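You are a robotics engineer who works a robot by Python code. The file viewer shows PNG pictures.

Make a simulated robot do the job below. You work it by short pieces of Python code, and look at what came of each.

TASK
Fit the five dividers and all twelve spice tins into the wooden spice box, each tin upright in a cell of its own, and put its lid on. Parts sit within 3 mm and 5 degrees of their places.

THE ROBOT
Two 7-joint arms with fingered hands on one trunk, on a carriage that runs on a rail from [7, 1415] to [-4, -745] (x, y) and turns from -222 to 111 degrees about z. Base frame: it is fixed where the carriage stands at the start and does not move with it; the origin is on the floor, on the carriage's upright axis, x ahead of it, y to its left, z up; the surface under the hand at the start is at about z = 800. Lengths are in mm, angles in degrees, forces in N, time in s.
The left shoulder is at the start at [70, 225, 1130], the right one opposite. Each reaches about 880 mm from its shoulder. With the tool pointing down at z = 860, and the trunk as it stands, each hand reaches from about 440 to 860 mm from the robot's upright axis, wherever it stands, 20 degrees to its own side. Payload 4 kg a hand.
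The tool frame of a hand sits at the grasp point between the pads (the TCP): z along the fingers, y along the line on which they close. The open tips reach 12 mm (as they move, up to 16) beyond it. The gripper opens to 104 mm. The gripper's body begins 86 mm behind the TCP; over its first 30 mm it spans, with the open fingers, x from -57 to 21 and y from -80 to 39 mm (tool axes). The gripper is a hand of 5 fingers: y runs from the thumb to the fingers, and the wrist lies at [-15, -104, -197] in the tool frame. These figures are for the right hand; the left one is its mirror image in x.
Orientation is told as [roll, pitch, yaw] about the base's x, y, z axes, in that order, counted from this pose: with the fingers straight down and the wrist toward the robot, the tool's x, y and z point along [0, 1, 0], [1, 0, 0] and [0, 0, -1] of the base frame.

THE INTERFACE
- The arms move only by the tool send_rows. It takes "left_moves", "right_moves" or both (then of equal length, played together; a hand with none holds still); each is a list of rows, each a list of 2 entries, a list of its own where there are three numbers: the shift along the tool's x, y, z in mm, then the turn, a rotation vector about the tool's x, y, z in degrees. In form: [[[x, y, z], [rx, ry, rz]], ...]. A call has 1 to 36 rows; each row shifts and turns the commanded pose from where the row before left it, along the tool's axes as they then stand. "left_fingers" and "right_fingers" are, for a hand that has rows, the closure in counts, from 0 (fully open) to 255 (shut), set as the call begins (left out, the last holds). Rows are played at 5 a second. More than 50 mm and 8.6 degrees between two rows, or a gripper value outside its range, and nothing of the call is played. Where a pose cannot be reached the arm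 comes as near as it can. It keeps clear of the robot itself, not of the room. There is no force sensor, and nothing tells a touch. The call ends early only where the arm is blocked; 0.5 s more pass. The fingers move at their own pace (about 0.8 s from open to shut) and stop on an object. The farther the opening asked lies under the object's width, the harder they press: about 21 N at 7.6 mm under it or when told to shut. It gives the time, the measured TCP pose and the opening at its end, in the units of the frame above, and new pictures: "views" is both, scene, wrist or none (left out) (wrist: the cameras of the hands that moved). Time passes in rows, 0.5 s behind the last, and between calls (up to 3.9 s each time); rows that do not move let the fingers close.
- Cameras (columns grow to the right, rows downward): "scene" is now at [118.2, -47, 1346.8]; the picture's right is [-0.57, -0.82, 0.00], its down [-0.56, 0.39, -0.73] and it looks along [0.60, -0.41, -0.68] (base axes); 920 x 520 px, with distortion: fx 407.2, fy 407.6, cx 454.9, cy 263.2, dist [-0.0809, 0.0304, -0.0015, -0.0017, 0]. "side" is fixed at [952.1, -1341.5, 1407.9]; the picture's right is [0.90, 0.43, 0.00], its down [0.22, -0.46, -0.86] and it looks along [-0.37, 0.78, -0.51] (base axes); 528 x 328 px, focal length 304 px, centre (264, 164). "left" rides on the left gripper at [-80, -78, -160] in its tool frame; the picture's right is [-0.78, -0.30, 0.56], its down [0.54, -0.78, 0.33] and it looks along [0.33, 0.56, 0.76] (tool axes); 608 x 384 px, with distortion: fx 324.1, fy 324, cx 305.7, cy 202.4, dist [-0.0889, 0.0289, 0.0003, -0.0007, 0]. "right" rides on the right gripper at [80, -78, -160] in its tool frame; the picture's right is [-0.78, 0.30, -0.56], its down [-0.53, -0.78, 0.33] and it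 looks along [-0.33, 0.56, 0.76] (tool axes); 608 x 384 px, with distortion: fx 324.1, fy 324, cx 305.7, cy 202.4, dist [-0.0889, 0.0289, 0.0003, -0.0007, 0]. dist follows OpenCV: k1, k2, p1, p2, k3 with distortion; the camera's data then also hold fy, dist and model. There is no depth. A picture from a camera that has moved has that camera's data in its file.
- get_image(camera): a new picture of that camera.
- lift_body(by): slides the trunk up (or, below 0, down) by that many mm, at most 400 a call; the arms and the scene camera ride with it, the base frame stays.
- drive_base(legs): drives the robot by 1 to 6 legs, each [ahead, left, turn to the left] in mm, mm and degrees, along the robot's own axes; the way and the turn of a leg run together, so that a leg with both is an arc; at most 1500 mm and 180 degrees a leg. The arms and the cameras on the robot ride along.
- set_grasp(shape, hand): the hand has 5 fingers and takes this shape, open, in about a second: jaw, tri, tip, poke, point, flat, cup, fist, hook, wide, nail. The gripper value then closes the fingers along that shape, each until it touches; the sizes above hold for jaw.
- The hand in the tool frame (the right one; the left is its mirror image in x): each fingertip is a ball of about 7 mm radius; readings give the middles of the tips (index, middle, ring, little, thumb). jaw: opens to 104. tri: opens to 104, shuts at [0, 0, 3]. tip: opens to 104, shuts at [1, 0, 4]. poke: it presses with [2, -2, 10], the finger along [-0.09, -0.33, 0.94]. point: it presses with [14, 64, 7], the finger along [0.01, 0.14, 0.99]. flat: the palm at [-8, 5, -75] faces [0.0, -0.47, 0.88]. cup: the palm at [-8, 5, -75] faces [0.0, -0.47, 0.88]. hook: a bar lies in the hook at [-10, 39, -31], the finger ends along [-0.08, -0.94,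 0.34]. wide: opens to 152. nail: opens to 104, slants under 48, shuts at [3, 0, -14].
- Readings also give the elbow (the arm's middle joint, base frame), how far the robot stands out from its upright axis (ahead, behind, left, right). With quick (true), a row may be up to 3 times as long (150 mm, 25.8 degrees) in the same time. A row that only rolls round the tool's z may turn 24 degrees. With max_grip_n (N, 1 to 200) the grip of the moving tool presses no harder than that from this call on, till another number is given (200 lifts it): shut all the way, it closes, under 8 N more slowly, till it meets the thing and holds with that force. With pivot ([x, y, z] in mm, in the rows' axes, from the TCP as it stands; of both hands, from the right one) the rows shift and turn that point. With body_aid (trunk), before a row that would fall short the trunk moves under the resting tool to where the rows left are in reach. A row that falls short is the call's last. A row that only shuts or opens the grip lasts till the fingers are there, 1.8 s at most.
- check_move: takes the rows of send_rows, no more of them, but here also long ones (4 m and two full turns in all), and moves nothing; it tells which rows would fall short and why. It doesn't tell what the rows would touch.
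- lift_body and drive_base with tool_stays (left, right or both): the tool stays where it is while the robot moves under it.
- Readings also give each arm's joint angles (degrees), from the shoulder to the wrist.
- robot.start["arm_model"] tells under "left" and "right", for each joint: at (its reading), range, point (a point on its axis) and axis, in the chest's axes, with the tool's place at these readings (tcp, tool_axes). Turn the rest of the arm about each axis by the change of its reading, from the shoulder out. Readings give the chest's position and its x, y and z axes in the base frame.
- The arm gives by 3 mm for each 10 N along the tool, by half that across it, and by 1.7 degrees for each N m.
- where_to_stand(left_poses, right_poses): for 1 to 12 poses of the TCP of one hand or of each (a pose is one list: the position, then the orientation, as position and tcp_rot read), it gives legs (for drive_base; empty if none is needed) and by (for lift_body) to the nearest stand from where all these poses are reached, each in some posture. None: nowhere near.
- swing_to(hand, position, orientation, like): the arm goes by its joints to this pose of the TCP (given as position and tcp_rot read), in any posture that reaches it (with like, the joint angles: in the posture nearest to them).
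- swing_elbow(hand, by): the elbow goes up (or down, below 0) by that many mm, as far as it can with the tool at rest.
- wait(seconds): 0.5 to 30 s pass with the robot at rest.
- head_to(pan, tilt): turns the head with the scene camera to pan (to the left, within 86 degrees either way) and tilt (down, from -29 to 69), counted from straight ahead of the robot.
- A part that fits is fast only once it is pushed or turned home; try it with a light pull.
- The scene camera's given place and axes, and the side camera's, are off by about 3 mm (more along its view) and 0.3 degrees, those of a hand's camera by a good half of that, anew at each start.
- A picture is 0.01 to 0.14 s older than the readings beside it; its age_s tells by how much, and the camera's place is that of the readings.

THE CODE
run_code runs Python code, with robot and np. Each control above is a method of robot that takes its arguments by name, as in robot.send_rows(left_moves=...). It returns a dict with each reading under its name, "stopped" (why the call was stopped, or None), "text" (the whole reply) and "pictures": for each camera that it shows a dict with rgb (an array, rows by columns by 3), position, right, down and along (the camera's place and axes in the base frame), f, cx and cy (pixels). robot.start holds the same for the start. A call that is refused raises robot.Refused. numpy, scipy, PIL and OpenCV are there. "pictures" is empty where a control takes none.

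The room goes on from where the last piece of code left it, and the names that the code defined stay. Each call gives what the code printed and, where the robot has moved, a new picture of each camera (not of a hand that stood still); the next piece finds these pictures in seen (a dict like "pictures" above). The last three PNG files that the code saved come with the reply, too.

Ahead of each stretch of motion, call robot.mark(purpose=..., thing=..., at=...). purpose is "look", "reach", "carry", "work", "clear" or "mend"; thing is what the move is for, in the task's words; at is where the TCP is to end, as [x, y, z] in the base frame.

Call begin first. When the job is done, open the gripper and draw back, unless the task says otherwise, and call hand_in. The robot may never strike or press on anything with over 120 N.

Request:
begin()

```text
The code runs in /workdir/runs/start0.
t: 0.0
left_position: [566.1, -85.9, 1225.7]
left_tcp_rot: [0.1, -0.1, 0.1]
left_opening: 103.5
left_shape: jaw
left_fingertips: [[-6.2, 58.1, 2.7], [11.1, 58.8, 4.2], [27.8, 60.1, 0.8], [43.4, 56.6, -18.4], [-0.6, -58.5, 1.6]]
left_joint angles: [118.9, 0.4, -77.5, 67.2, -102.4, 98.2, -115.0]
left_elbow: [364.8, 209.2, 1298.0]
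right_position: [384.7, -512.2, 1125.0]
right_tcp_rot: [0.0, 0.0, -0.1]
right_opening: 103.4
right_shape: jaw
right_fingertips: [[6.8, 58.1, 2.6], [-11.6, 58.8, 4.3], [-28.2, 59.5, 0.0], [-42.9, 57.3, -19.3], [0.6, -58.7, 1.9]]
right_joint angles: [7.1, 76.1, 44.9, 109.1, 82.9, -107.2, 9.4]
right_elbow: [95.2, -558.6, 1062.3]
trunk travel left (down, up): [-625.0, 315.0]
robot x, y, heading: [-2.2, 2.7, 0.2]
stands out: [643.0, 228.0, 1636.0, 966.0]
chest position: [0.1, -0.0, 1129.4]
chest axes: [[1.0, 0.0, 0.0], [0.0, 1.0, 0.0], [0.0, 0.0, 1.0]]
head pan, tilt: [-34.6, 43.1]
at 0 s; pictures: scene, right, left, side
```

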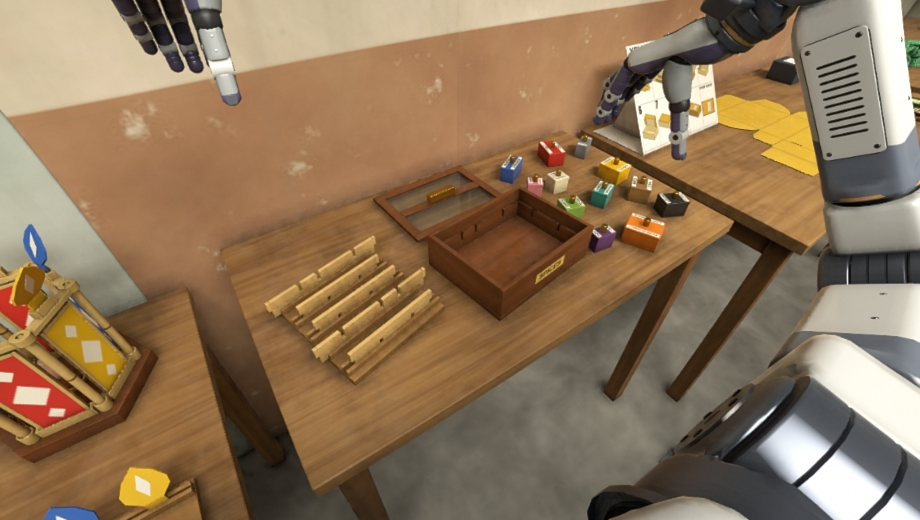

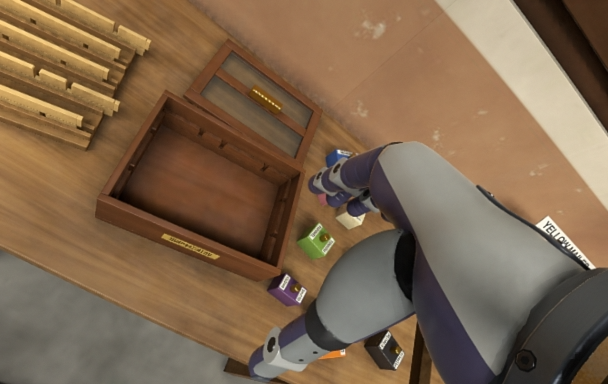

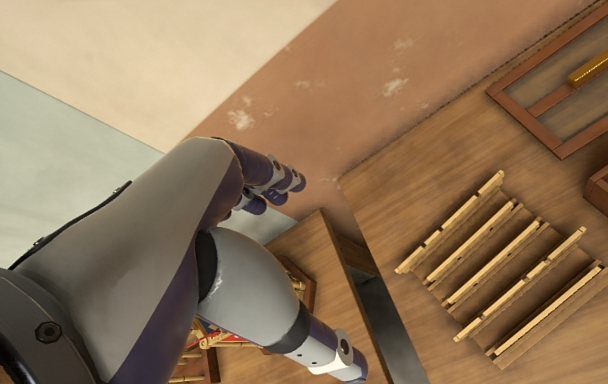

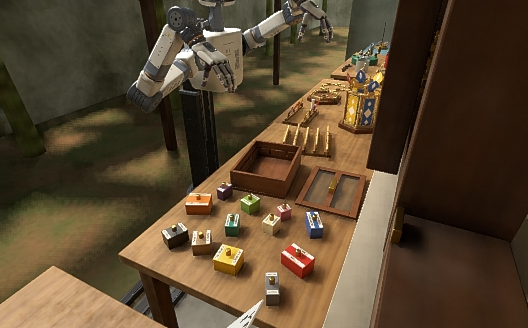

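```python
import cv2, os, json
from PIL import Image
print(robot.start.keys())
P0=robot.start['pictures']
for k,v in P0.items():
    print(k,{a:(b if a!='rgb' else b.shape) for a,b in v.items()})
print(robot.start['arm_model'])
print(robot.start['text'])
print([m for m in dir(robot) if not m.startswith('_')])
def crop(pic,x0,y0,x1,y1,s,name):
    im=pic['rgb'][y0:y1,x0:x1]
    im=cv2.resize(im,None,fx=s,fy=s,interpolation=cv2.INTER_CUBIC)
    Image.fromarray(im).save(name)
crop(P0['scene'],240,180,480,400,5,'a.png')
crop(P0['scene'],360,120,720,330,4,'b.png')
crop(P0['side'],120,90,400,328,4,'c.png')
```

```text
dict_keys(['stopped', 'text', 't', 'left_position', 'left_tcp_rot', 'left_opening', 'left_shape', 'left_fingertips', 'left_joint angles', 'left_elbow', 'right_position', 'right_tcp_rot', 'right_opening', 'right_shape', 'right_fingertips', 'right_joint angles', 'right_elbow', 'trunk travel left (down, up)', 'robot x, y, heading', 'stands out', 'chest position', 'chest axes', 'head pan, tilt', 'pictures', 'arm_model'])
scene {'position': array([ 118.2,  -47. , 1346.8]), 'right': array([-0.568, -0.823,  0.   ]), 'down': array([-0.562 ,  0.3878, -0.7306]), 'along': array([ 0.6013, -0.415 , -0.6828]), 'f': 407.2, 'cx': 454.9, 'cy': 263.2, 'fy': 407.6, 'dist': array([-0.0809,  0.0304, -0.0015, -0.0017,  0.    ]), 'model': 'radial', 'age_s': 0.094, 'rgb': (520, 920, 3)}
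right {'position': array([ 306.7, -432.3, 1284.4]), 'right': array([ 0.2957, -0.7766,  0.5564]), 'down': array([-0.7781, -0.5337, -0.3313]), 'along': array([ 0.5542, -0.3349, -0.7621]), 'f': 324.1, 'cx': 305.7, 'cy': 202.4, 'fy': 324.0, 'dist': array([-0.0889,  0.0289,  0.0003, -0.0007,  0.    ]), 'model': 'radial', 'age_s': 0.112, 'rgb': (384, 608, 3)}
left {'position': array([ 488.3, -166.4, 1384.7]), 'right': array([-0.2946, -0.7766, -0.5567]), 'down': array([-0.777 ,  0.5339, -0.3335]), 'along': array([ 0.5563,  0.3343, -0.7608]), 'f': 324.1, 'cx': 305.7, 'cy': 202.4, 'fy': 324.0, 'dist': array([-0.0889,  0.0289,  0.0003, -0.0007,  0.    ]), 'model': 'radial', 'age_s': 0.098, 'rgb': (384, 608, 3)}
side {'position': array([  952.1, -1341.5,  1407.9]), 'right': array([0.9013, 0.4332, 0.    ]), 'down': array([ 0.2201, -0.4578, -0.8614]), 'along': array([-0.3732,  0.7763, -0.508 ]), 'f': 304.1, 'cx': 264.0, 'cy': 164.0, 'age_s': 0.103, 'rgb': (328, 528, 3)}
{'left': {'at': [118.89, 0.42, -77.49, 67.19, -102.41, 98.2, -114.96], 'range': [[-66.0, 170.0], [-23.0, 147.0], [-147.0, 147.0], [2.0, 144.0], [-164.0, 164.0], [-115.0, 115.0], [-172.0, 172.0]], 'point': [[70.0, 155.0, 0.0], [70.0, 225.0, 0.0], [159.3, 225.7, 49.3], [365.7, 208.0, 168.1], [408.0, 123.8, 213.0], [462.2, -71.4, 292.5], [495.3, -71.3, 248.5]], 'axis': [[0.0, -1.0, 0.0], [-0.4832, 0.0, 0.8755], [-0.8755, -0.0074, -0.4832], [0.4731, -0.2166, -0.854], [-0.2487, 0.897, -0.3653], [0.7237, 0.4228, 0.5454], [-0.6017, -0.0005, 0.7988]], 'slides': [False, False, False, False, False, False, False], 'tcp': [566.6, -86.3, 95.2], 'tool_axes': [[-0.0009, 1.0, -0.0001], [1.0, 0.0009, -0.0002], [-0.0002, -0.0001, -1.0]]}, 'right': {'at': [7.11, 76.05, 44.89, 109.06, 82.86, -107.2, 9.41], 'range': [[-66.0, 170.0], [-23.0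, 147.0], [-147.0, 147.0], [2.0, 144.0], [-164.0, 164.0], [-115.0, 115.0], [-172.0, 172.0]], 'point': [[70.0, -155.0, 0.0], [70.0, -225.0, 0.0], [73.0, -324.0, -24.4], [92.5, -558.4, -66.0], [155.9, -561.9, 16.8], [281.0, -527.9, 191.6], [314.1, -527.9, 147.7]], 'axis': [[0.0, -1.0, 0.0], [-0.9923, 0.0, -0.1238], [0.0298, -0.9705, -0.2392], [-0.7854, -0.1708, 0.5949], [0.5746, 0.1561, 0.8034], [0.1306, -0.9866, 0.0982], [0.6019, 0.0002, -0.7986]], 'slides': [False, False, False, False, False, False, False], 'tcp': [385.4, -512.9, -5.6], 'tool_axes': [[-0.0001, 1.0, 0.0002], [1.0, 0.0001, 0.0001], [0.0001, 0.0002, -1.0]]}}
t: 0.0
left_position: [566.1, -85.9, 1225.7]
left_tcp_rot: [0.1, -0.1, 0.1]
left_opening: 103.5
left_shape: jaw
left_fingertips: [[-6.2, 58.1, 2.7], [11.1, 58.8, 4.2], [27.8, 60.1, 0.8], [43.4, 56.6, -18.4], [-0.6, -58.5, 1.6]]
left_joint angles: [118.9, 0.4, -77.5, 67.2, -102.4, 98.2, -115.0]
left_elbow: [364.8, 209.2, 1298.0]
right_position: [384.7, -512.2, 1125.0]
right_tcp_rot: [0.0, 0.0, -0.1]
right_opening: 103.4
right_shape: jaw
right_fingertips: [[6.8, 58.1, 2.6], [-11.6, 58.8, 4.3], [-28.2, 59.5, 0.0], [-42.9, 57.3, -19.3], [0.6, -58.7, 1.9]]
right_joint angles: [7.1, 76.1, 44.9, 109.1, 82.9, -107.2, 9.4]
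right_elbow: [95.2, -558.6, 1062.3]
trunk travel left (down, up): [-625.0, 315.0]
robot x, y, heading: [-2.2, 2.7, 0.2]
stands out: [643.0, 228.0, 1636.0, 966.0]
chest position: [0.1, -0.0, 1129.4]
chest axes: [[1.0, 0.0, 0.0], [0.0, 1.0, 0.0], [0.0, 0.0, 1.0]]
head pan, tilt: [-34.6, 43.1]
['Refused', 'start']
at 0 s; pictures: a.png, b.png, c.png
```

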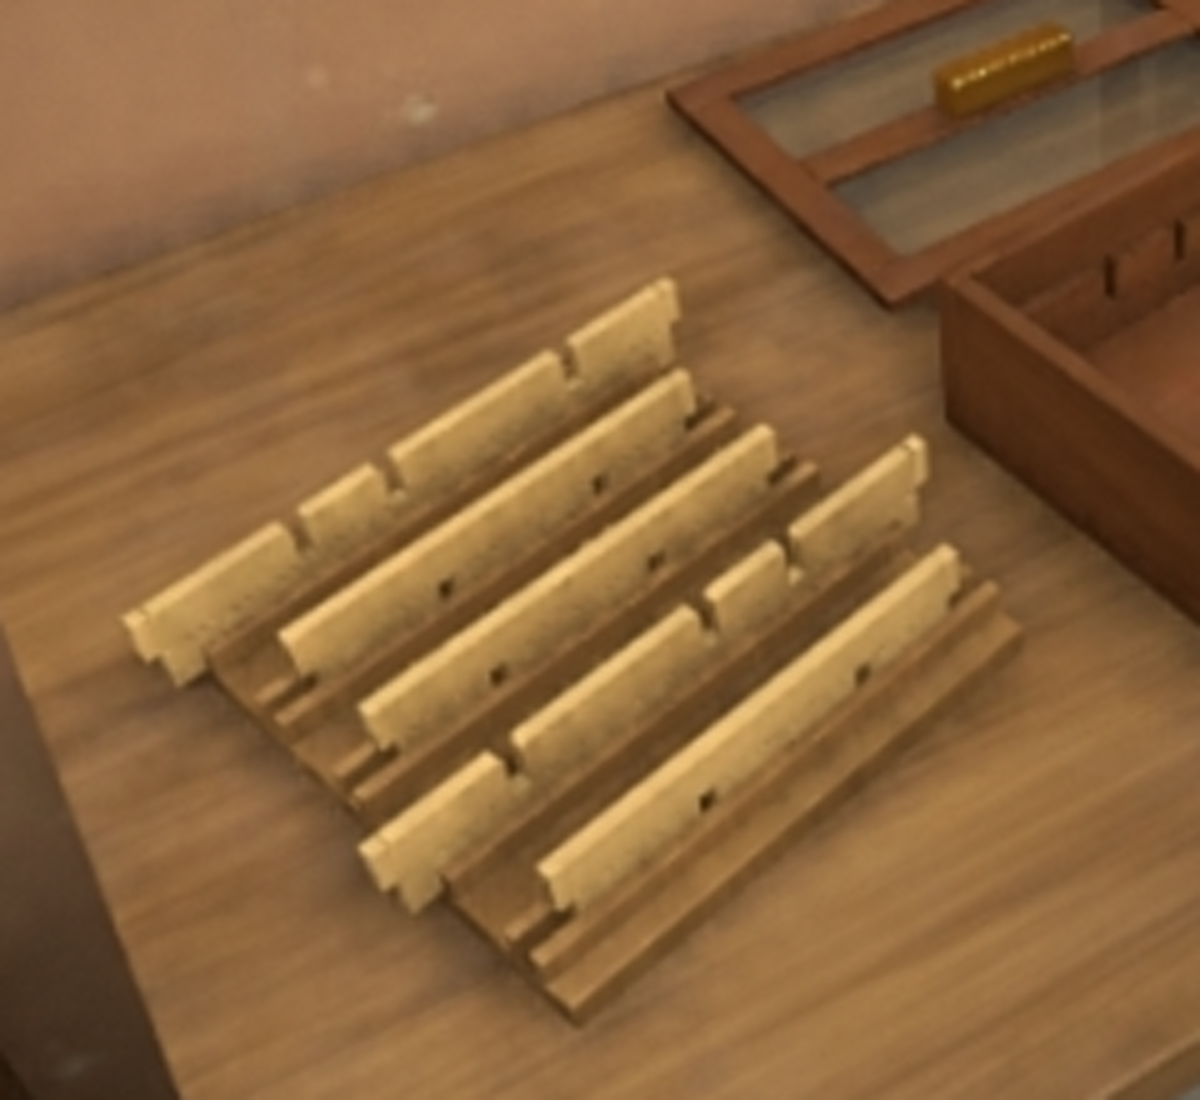

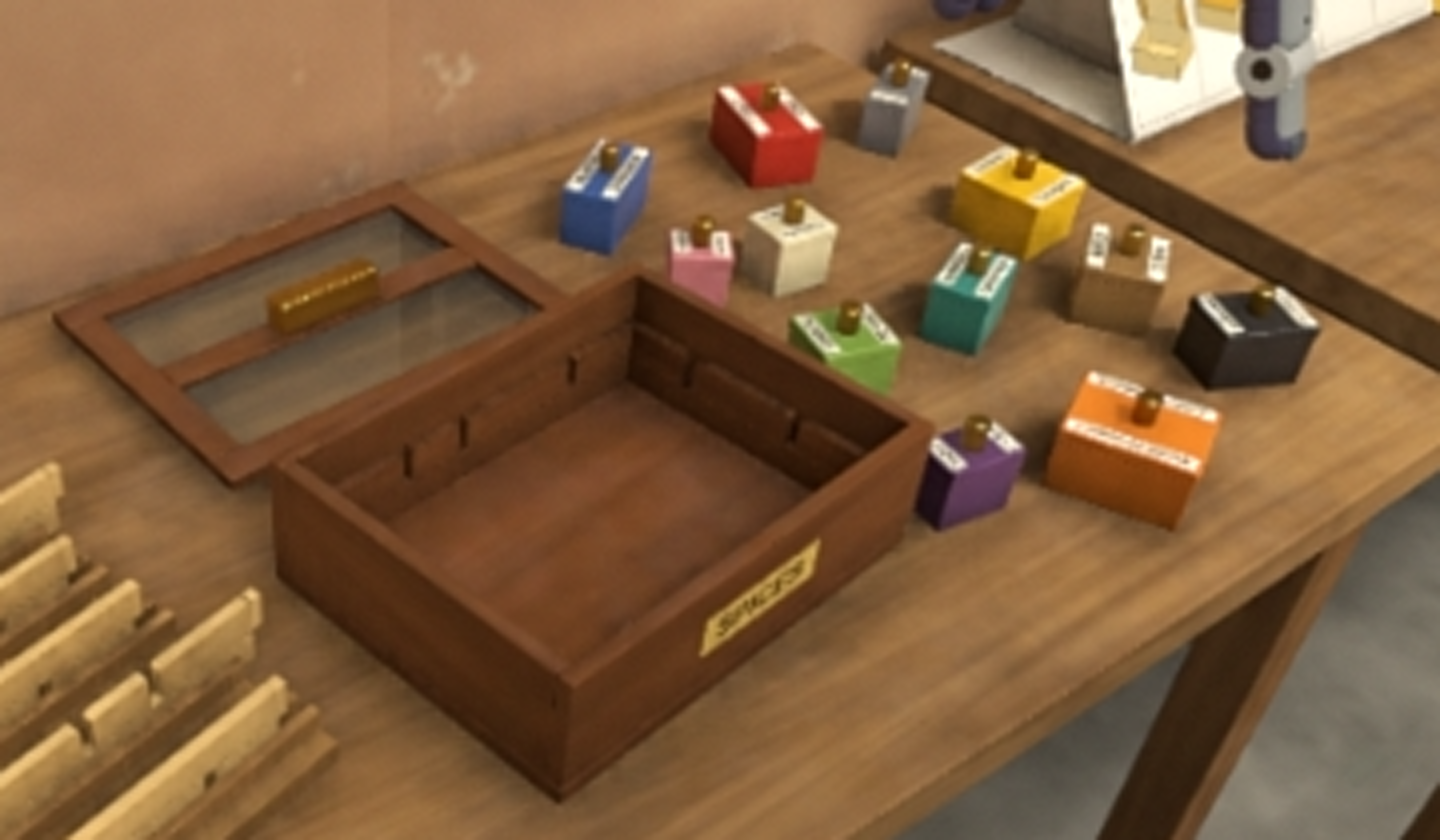

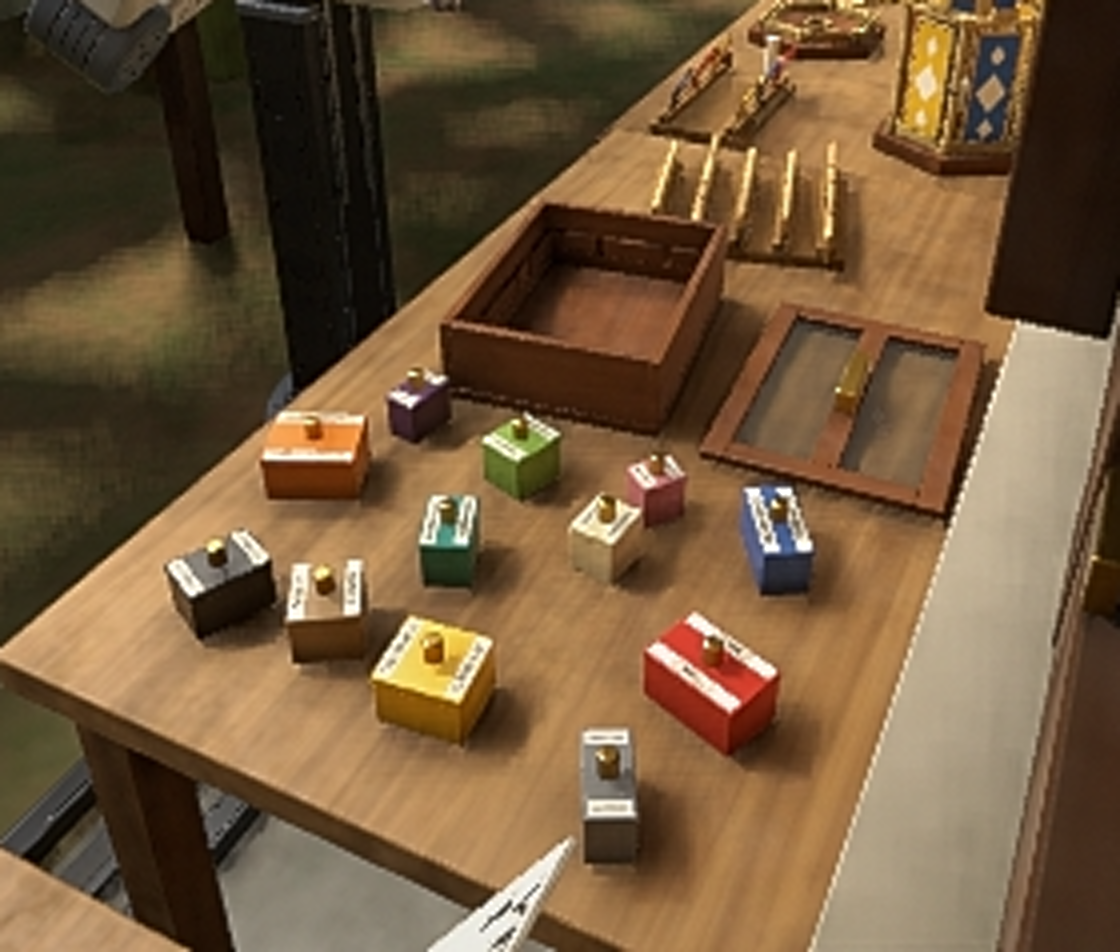

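```python
import time
from scipy.spatial.transform import Rotation as Rot
from scipy.optimize import least_squares
np.set_printoptions(precision=2,suppress=True,linewidth=160)
def camR(p): return np.array([p['right'],p['down'],p['along']])
def proj(p,X):
    X=np.atleast_2d(np.array(X,float))
    c=(X-p['position'])@camR(p).T
    x=c[:,0]/c[:,2]; y=c[:,1]/c[:,2]
    if 'dist' in p and p['dist'] is not None:
        k1,k2,p1,p2,k3=p['dist']; r2=x*x+y*y
        f=1+k1*r2+k2*r2*r2+k3*r2**3
        x,y=x*f+2*p1*x*y+p2*(r2+2*x*x), y*f+p1*(r2+2*y*y)+2*p2*x*y
    return np.stack([p['f']*x+p['cx'],p.get('fy',p['f'])*y+p['cy']],1)
def ray(p,uv):
    uv=np.atleast_2d(np.array(uv,float))
    K=np.array([[p['f'],0,p['cx']],[0,p.get('fy',p['f']),p['cy']],[0,0,1]])
    d=np.array(p.get('dist',np.zeros(5)),float)
    n=cv2.undistortPointsIter(uv.reshape(-1,1,2),K,d,None,None,(3,50,1e-9)).reshape(-1,2)
    v=np.c_[n,np.ones(len(n))]@np.linalg.inv(camR(p)).T
    return v/np.linalg.norm(v,axis=1,keepdims=True)
def onz(p,uv,z):
    v=ray(p,uv); t=(z-p['position'][2])/v[:,2]
    return p['position']+v*t[:,None]
def tri(obs):
    A=np.zeros((3,3));b=np.zeros(3)
    for p,uv in obs:
        v=ray(p,uv)[0]; M=np.eye(3)-np.outer(v,v); A+=M; b+=M@p['position']
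    X=np.linalg.solve(A,b)
    return X,[ (proj(p,X)[0]-uv).round(1) for p,uv in obs]
def ortho(p,z,x0,x1,y0,y1,s=3,grid=20,name=None):
    # picture: up = +x, right = -y
    H=int((x1-x0)*s);W=int((y1-y0)*s)
    xs=x1-(np.arange(H)+.5)/s; ys=y1-(np.arange(W)+.5)/s
    XX,YY=np.meshgrid(xs,ys,indexing='ij')
    uv=proj(p,np.stack([XX.ravel(),YY.ravel(),np.full(XX.size,z)],1)).astype(np.float32)
    im=cv2.remap(p['rgb'],uv[:,0].reshape(H,W),uv[:,1].reshape(H,W),cv2.INTER_CUBIC)
    if grid:
        for x in np.arange(np.ceil(x0/grid)*grid,x1,grid):
            r=int((x1-x)*s); cv2.line(im,(0,r),(12,r),(0,255,255),1); cv2.putText(im,str(int(x)),(14,r+4),0,.4,(0,255,255),1)
            for y in np.arange(np.ceil(y0/grid)*grid,y1,grid):
                c=int((y1-y)*s); cv2.circle(im,(c,r),1,(0,255,255),-1)
        for y in np.arange(np.ceil(y0/grid)*grid,y1,grid):
            c=int((y1-y)*s); cv2.line(im,(c,0),(c,12),(0,255,255),1); cv2.putText(im,str(int(y)),(c-16,24),0,.4,(0,255,255),1)
    if name: Image.fromarray(im).save(name)
    return im
def crop(pic,x0,y0,x1,y1,s,name=None,gamma=1.0,pts=None,lines=None,tick=10):
    im=pic['rgb'][y0:y1,x0:x1]
    im=cv2.resize(im,None,fx=s,fy=s,interpolation=cv2.INTER_CUBIC)
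    if gamma!=1: im=(255*(im/255.)**gamma).astype(np.uint8)
    T=lambda uv:(np.array(uv)-[x0,y0]+.5)*s-.5
    if tick:
        for u in range(int(np.ceil(x0/tick)*tick),x1,tick):
            c=int(T([u,0])[0]); cv2.line(im,(c,0),(c,8),(0,255,255),1); cv2.putText(im,str(u),(c-12,20),0,.38,(0,255,255),1)
        for v in range(int(np.ceil(y0/tick)*tick),y1,tick):
            r=int(T([0,v])[1]); cv2.line(im,(0,r),(8,r),(0,255,255),1); cv2.putText(im,str(v),(10,r+4),0,.38,(0,255,255),1)
    if pts is not None:
        for q in T(proj(pic,pts)): cv2.circle(im,tuple((q*16).astype(int)),2*16,(255,0,255),-1,cv2.LINE_AA,4)
    if lines is not None:
        for L in lines:
            a,b=np.array(L[0],float),np.array(L[1],float); col=L[2] if len(L)>2 else (0,255,0)
            q=T(proj(pic,a+(b-a)*np.linspace(0,1,8)[:,None]))
            cv2.polylines(im,[(q*16).astype(np.int32)],False,col,1,cv2.LINE_AA,4)
    if name: Image.fromarray(im).save(name)
    return im
S=P0['scene'];Rr=P0['right'];L=P0['left'];Sd=P0['side']
ortho(S,800,250,850,-1000,100,1.4,50,'a.png')
crop(Rr,80,20,340,310,4,'b.png',0.7)
crop(L,380,150,608,384,5,'c.png',0.8)
```

```text
at 0 s; pictures: a.png, b.png, c.png
```

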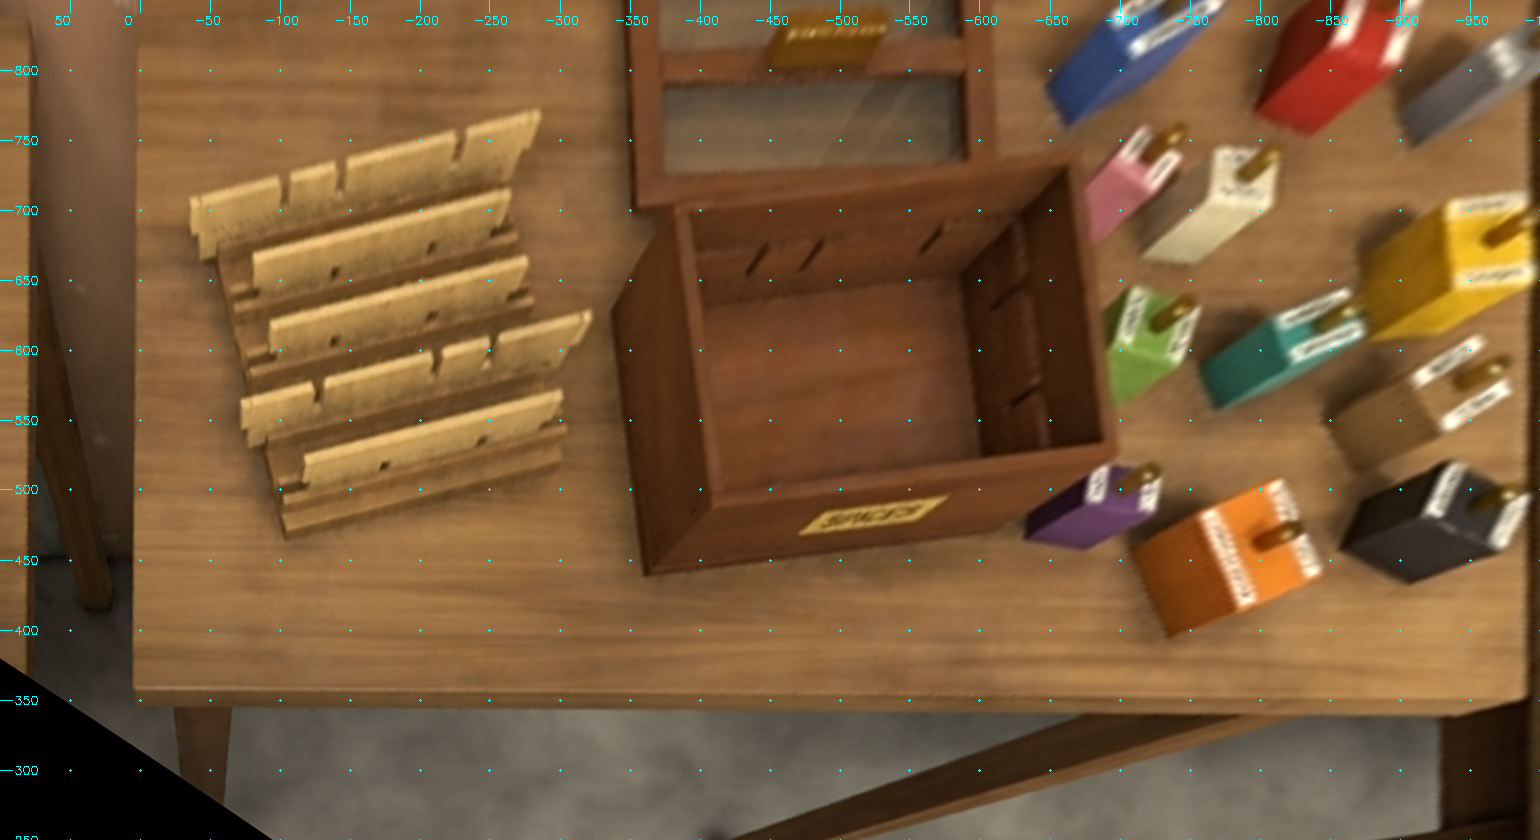

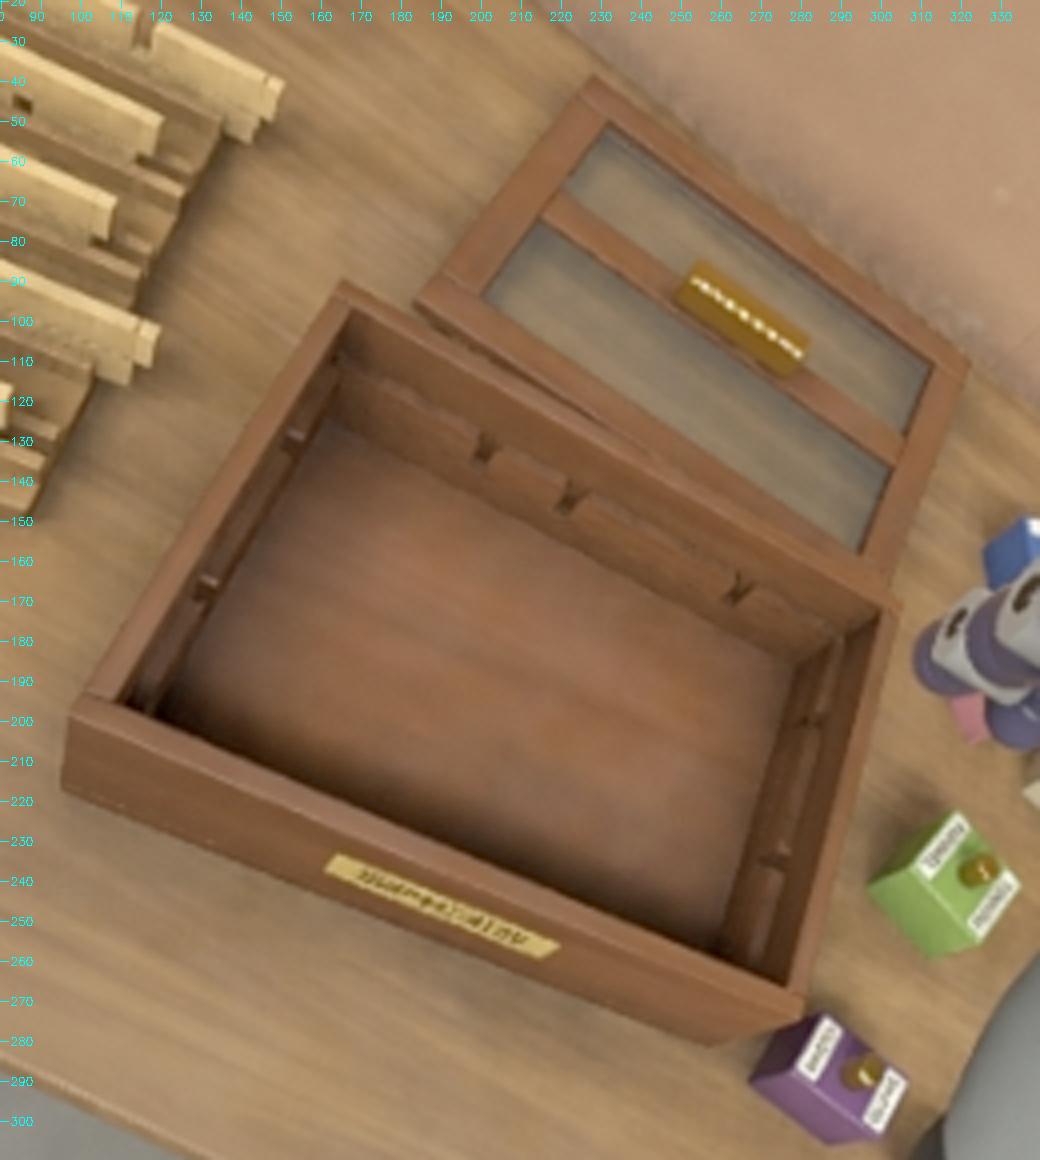

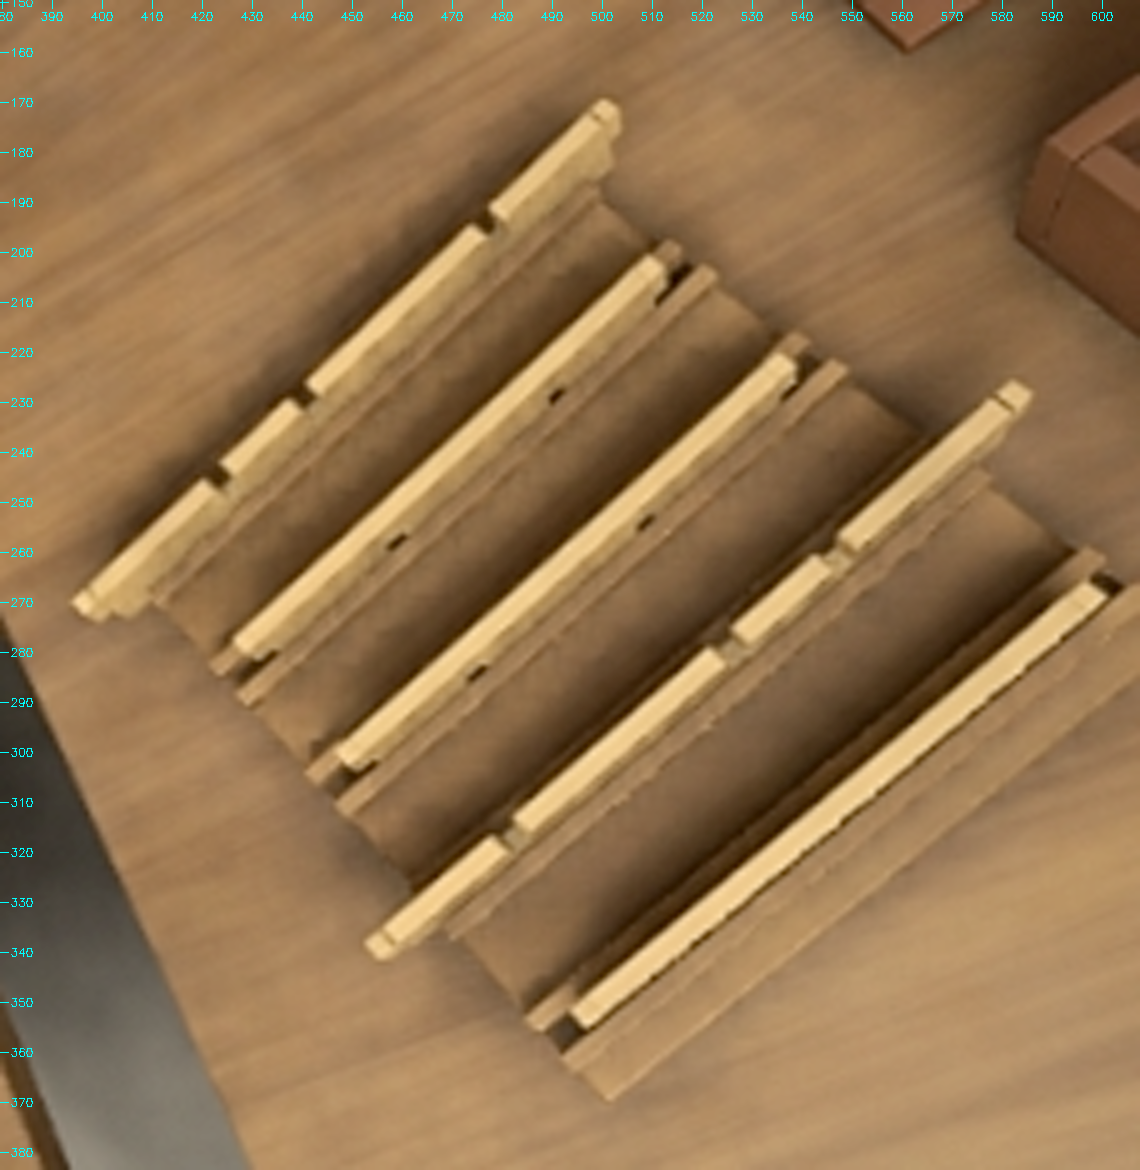

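```python
crop(S,420,180,605,325,7,'a.png',0.65)
crop(Rr,88,80,312,290,6,'b.png',0.6)
crop(Sd,222,132,372,228,9,'c.png',0.65)
```

```text
at 0 s; pictures: a.png, b.png, c.png
```

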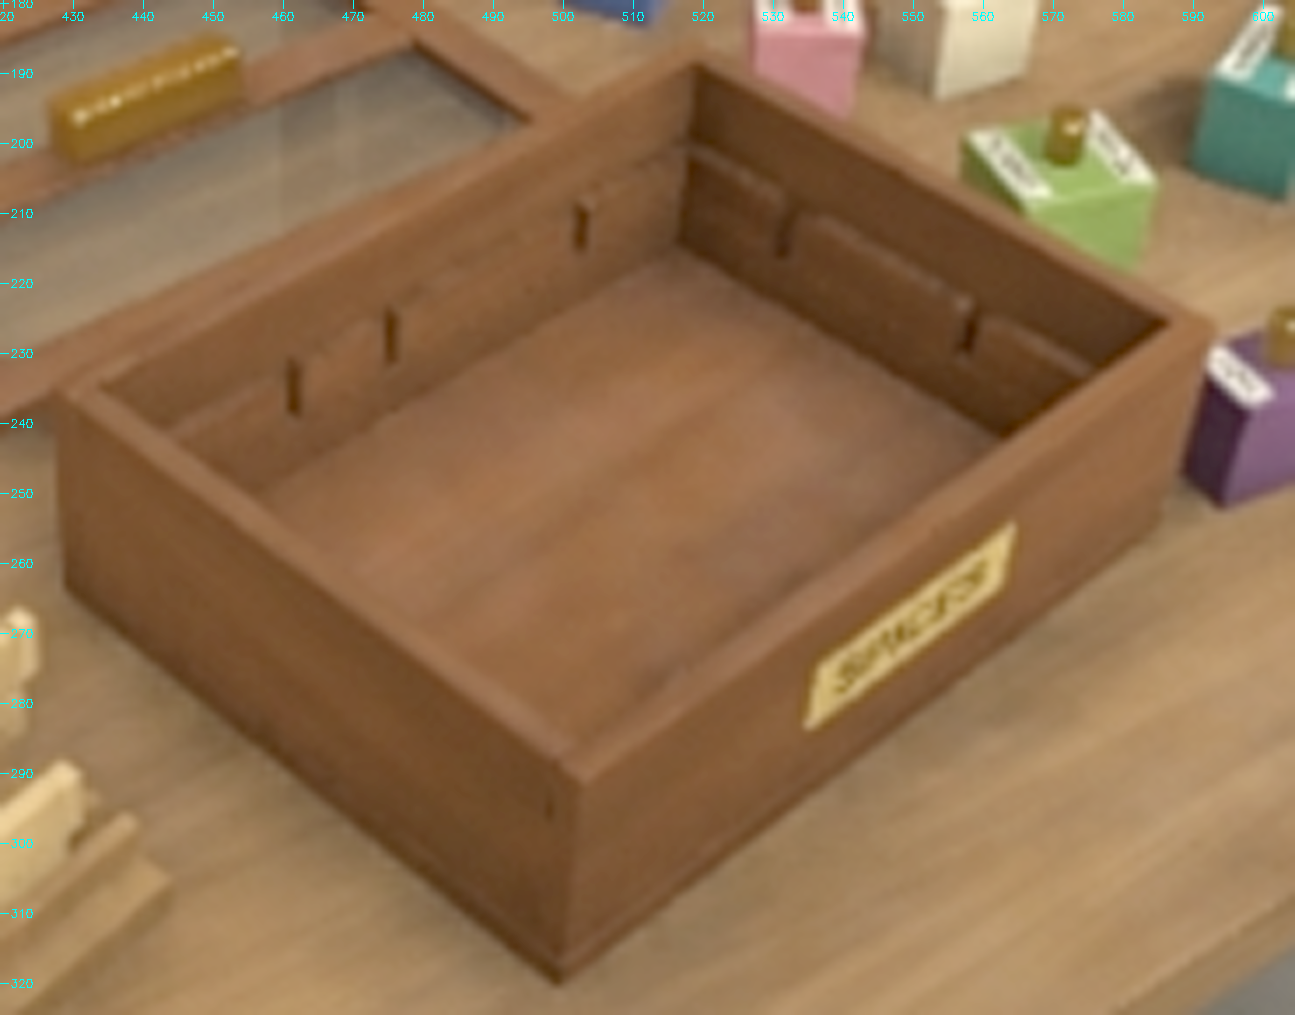

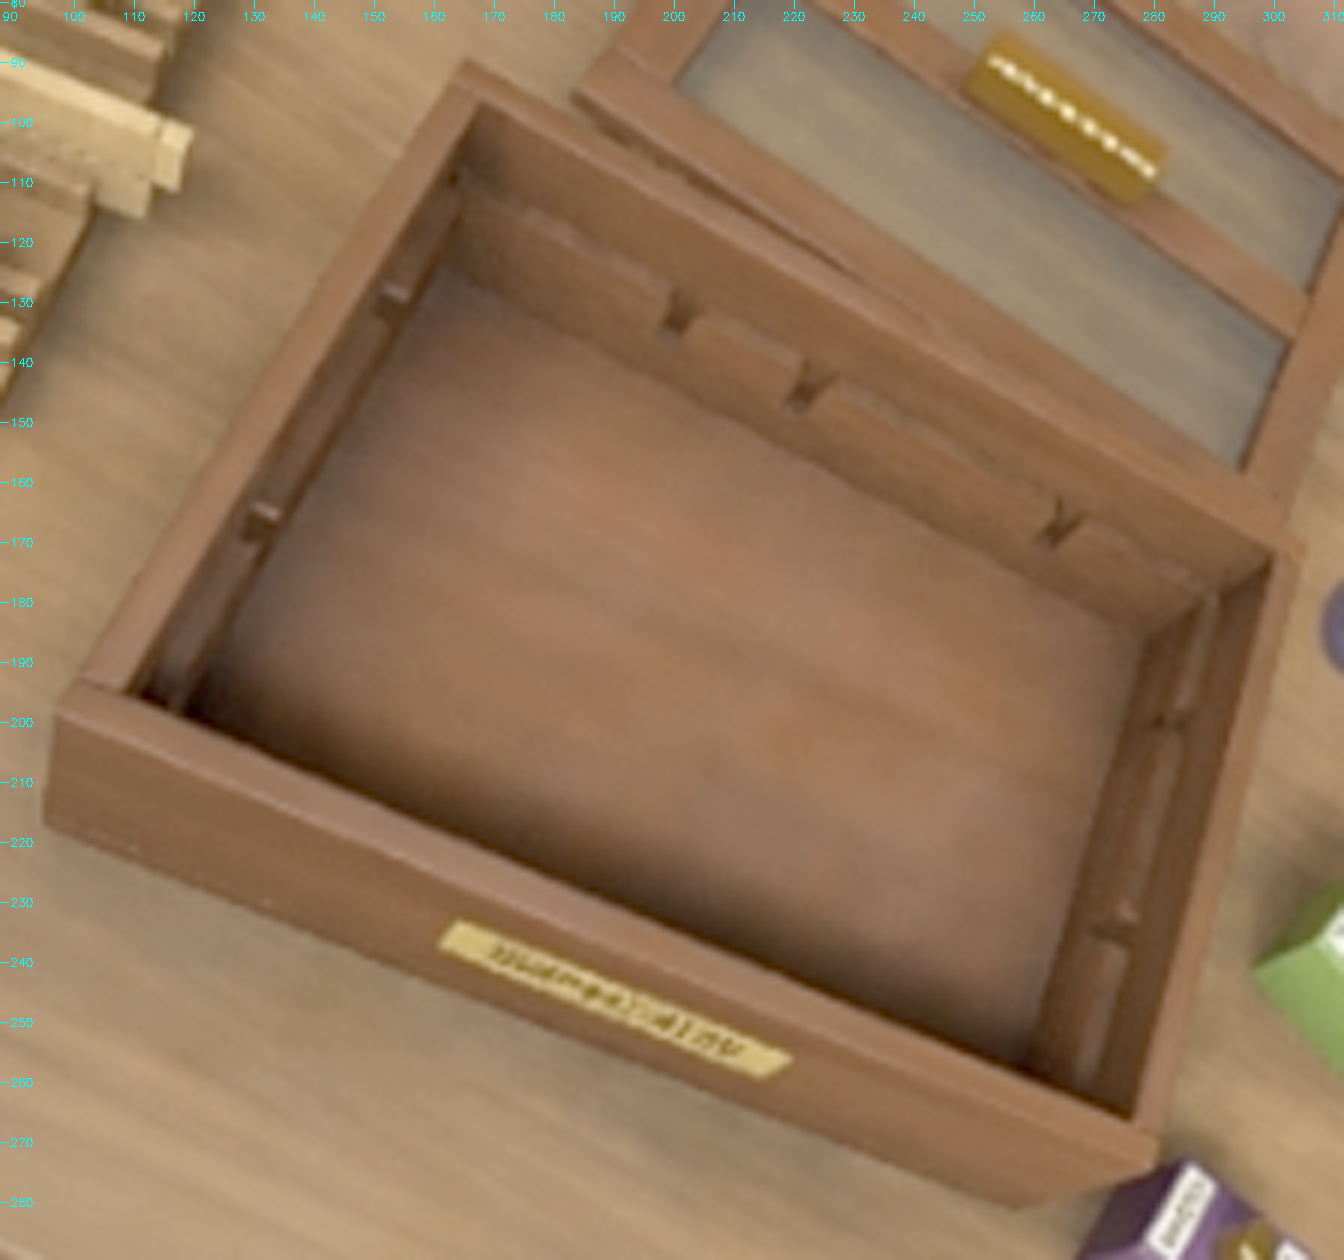

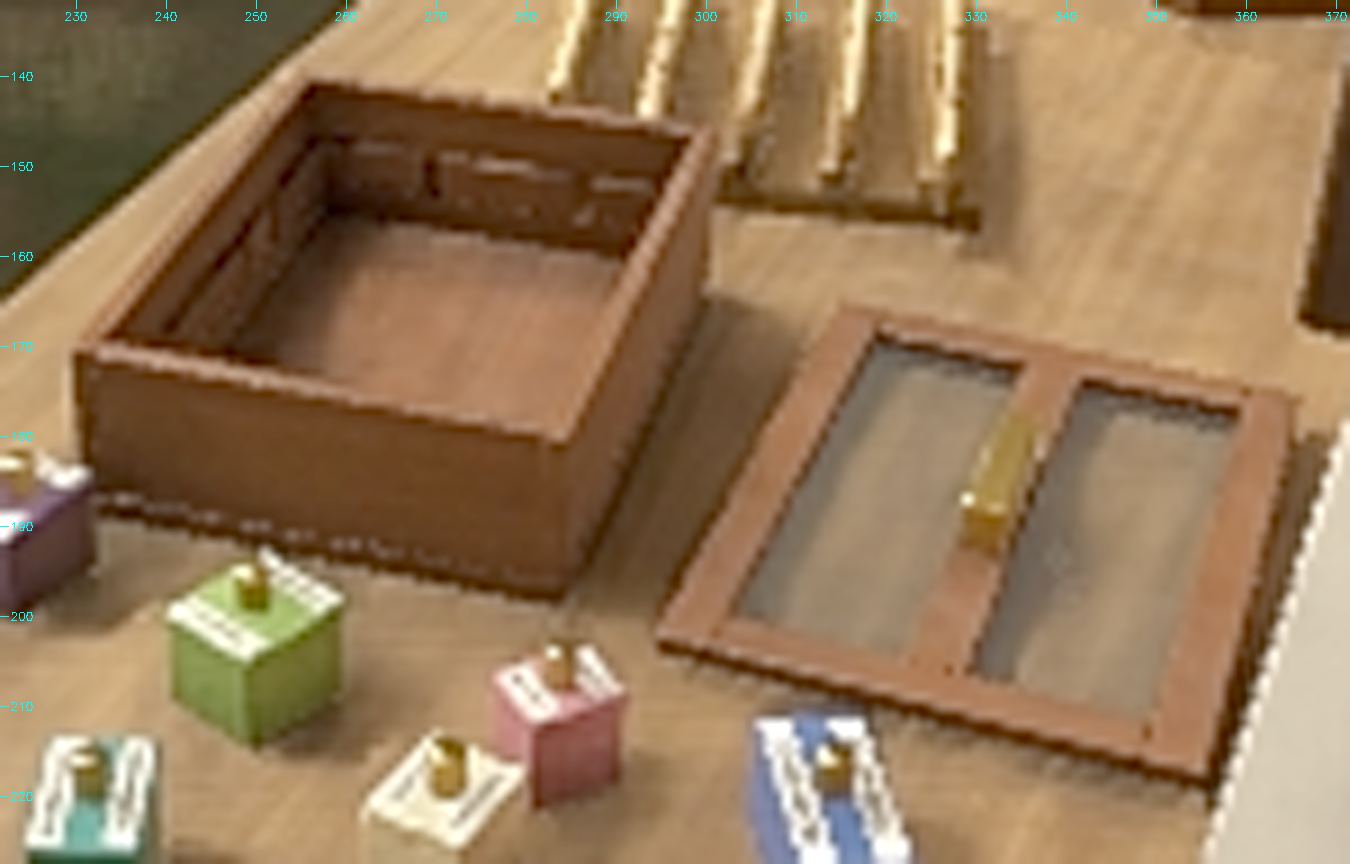

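```python
def un(x0,y0,s): return lambda X,Y: np.array([x0+(X+.5)/s-.5,y0+(Y+.5)/s-.5])
a=un(420,180,7);b=un(88,80,6);c=un(222,132,9);l=un(380,150,5)
pts={'NL':[(S,a(583,783)),(Rr,b(57,715)),(Sd,c(297,68))],
'FL':[(S,a(57,397)),(Rr,b(466,59)),(Sd,c(712,130)),(L,l(1047,143))],
'FR':[(S,a(697,43)),(Rr,b(1307,545)),(Sd,c(567,445))],
'NR':[(S,a(1215,325)),(Rr,b(1157,1140)),(Sd,c(74,355))],
'bNL':[(S,a(561,984)),(Rr,b(44,824))],
'bFL':[(S,a(65,588)),(L,l(1017,235)),(Sd,c(707,293))],
'bNR':[(S,a(1160,524)),(Rr,b(1015,1210))],
'iFL':[(S,a(101,386)),(Rr,b(479,104))],
'iFR':[(S,a(697,64)),(Rr,b(1272,557))],
'iNR':[(S,a(1167,322)),(Rr,b(1133,1119))],
'iNL':[(S,a(577,750)),(Rr,b(128,692))],
'l1':[(S,a(818,666)),(Rr,b(459,920))],
'l2':[(S,a(1015,523)),(Rr,b(792,1057))],
'l3':[(S,a(1004,586)),(Rr,b(769,1079))],
'l4':[(S,a(806,729)),(Rr,b(438,944))],
}
for k,v in pts.items(): print(k,*tri(v))
crop(S,255,225,455,390,7,'a.png',0.8)
crop(Rr,0,0,160,160,7,'b.png',0.8)
```

```text
NL [ 439.8  -362.57  871.98] [array([ 0.3, -0.8]), array([-1.4,  0.1]), array([0.1, 0.2])]
FL [ 628.39 -339.44  872.28] [array([ 0.6, -2. ]), array([-0.9,  1.2]), array([0.3, 0.2]), array([-1.2,  1.7])]
FR [ 662.36 -590.66  871.44] [array([-0.4, -0.8]), array([-0.6,  0.2]), array([-0.3,  0.2])]
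NR [ 476.22 -614.02  872.04] [array([-1.4, -1.5]), array([-1. ,  2.8]), array([0.1, 0.1])]
bNL [ 441.47 -363.6   795.95] [array([-0.3, -0.2]), array([-0.1,  0.5])]
bFL [ 631.54 -341.99  794.73] [array([ 1.5, -0.1]), array([-1.8,  0.5]), array([ 0.2, -0.1])]
bNR [ 473.35 -615.3   796.8 ] [array([-0.4, -0.2]), array([-0. ,  0.5])]
iFL [ 622.79 -348.13  871.07] [array([-0.1, -0.1]), array([-0. ,  0.1])]
iFR [ 653.57 -583.95  869.16] [array([-0.1, -0.2]), array([-0.1,  0.2])]
iNR [ 484.03 -608.2   867.15] [array([-0.2, -0.1]), array([-0. ,  0.3])]
iNL [ 453.03 -370.63  865.75] [array([-0.5, -0.4]), array([-0.2,  0.8])]
l1 [ 451.9  -449.69  849.21] [array([-0.2, -0.2]), array([-0.1,  0.4])]
l2 [ 461.92 -529.67  849.06] [array([-0.3, -0.2]), array([-0.1,  0.5])]
l3 [ 462.9  -532.66  824.14] [array([-0.4, -0.2]), array([-0.1,  0.6])]
l4 [ 451.92 -449.53  826.87] [array([-0.3, -0.2]), array([-0.1,  0.5])]
at 0 s; pictures: a.png, b.png
```

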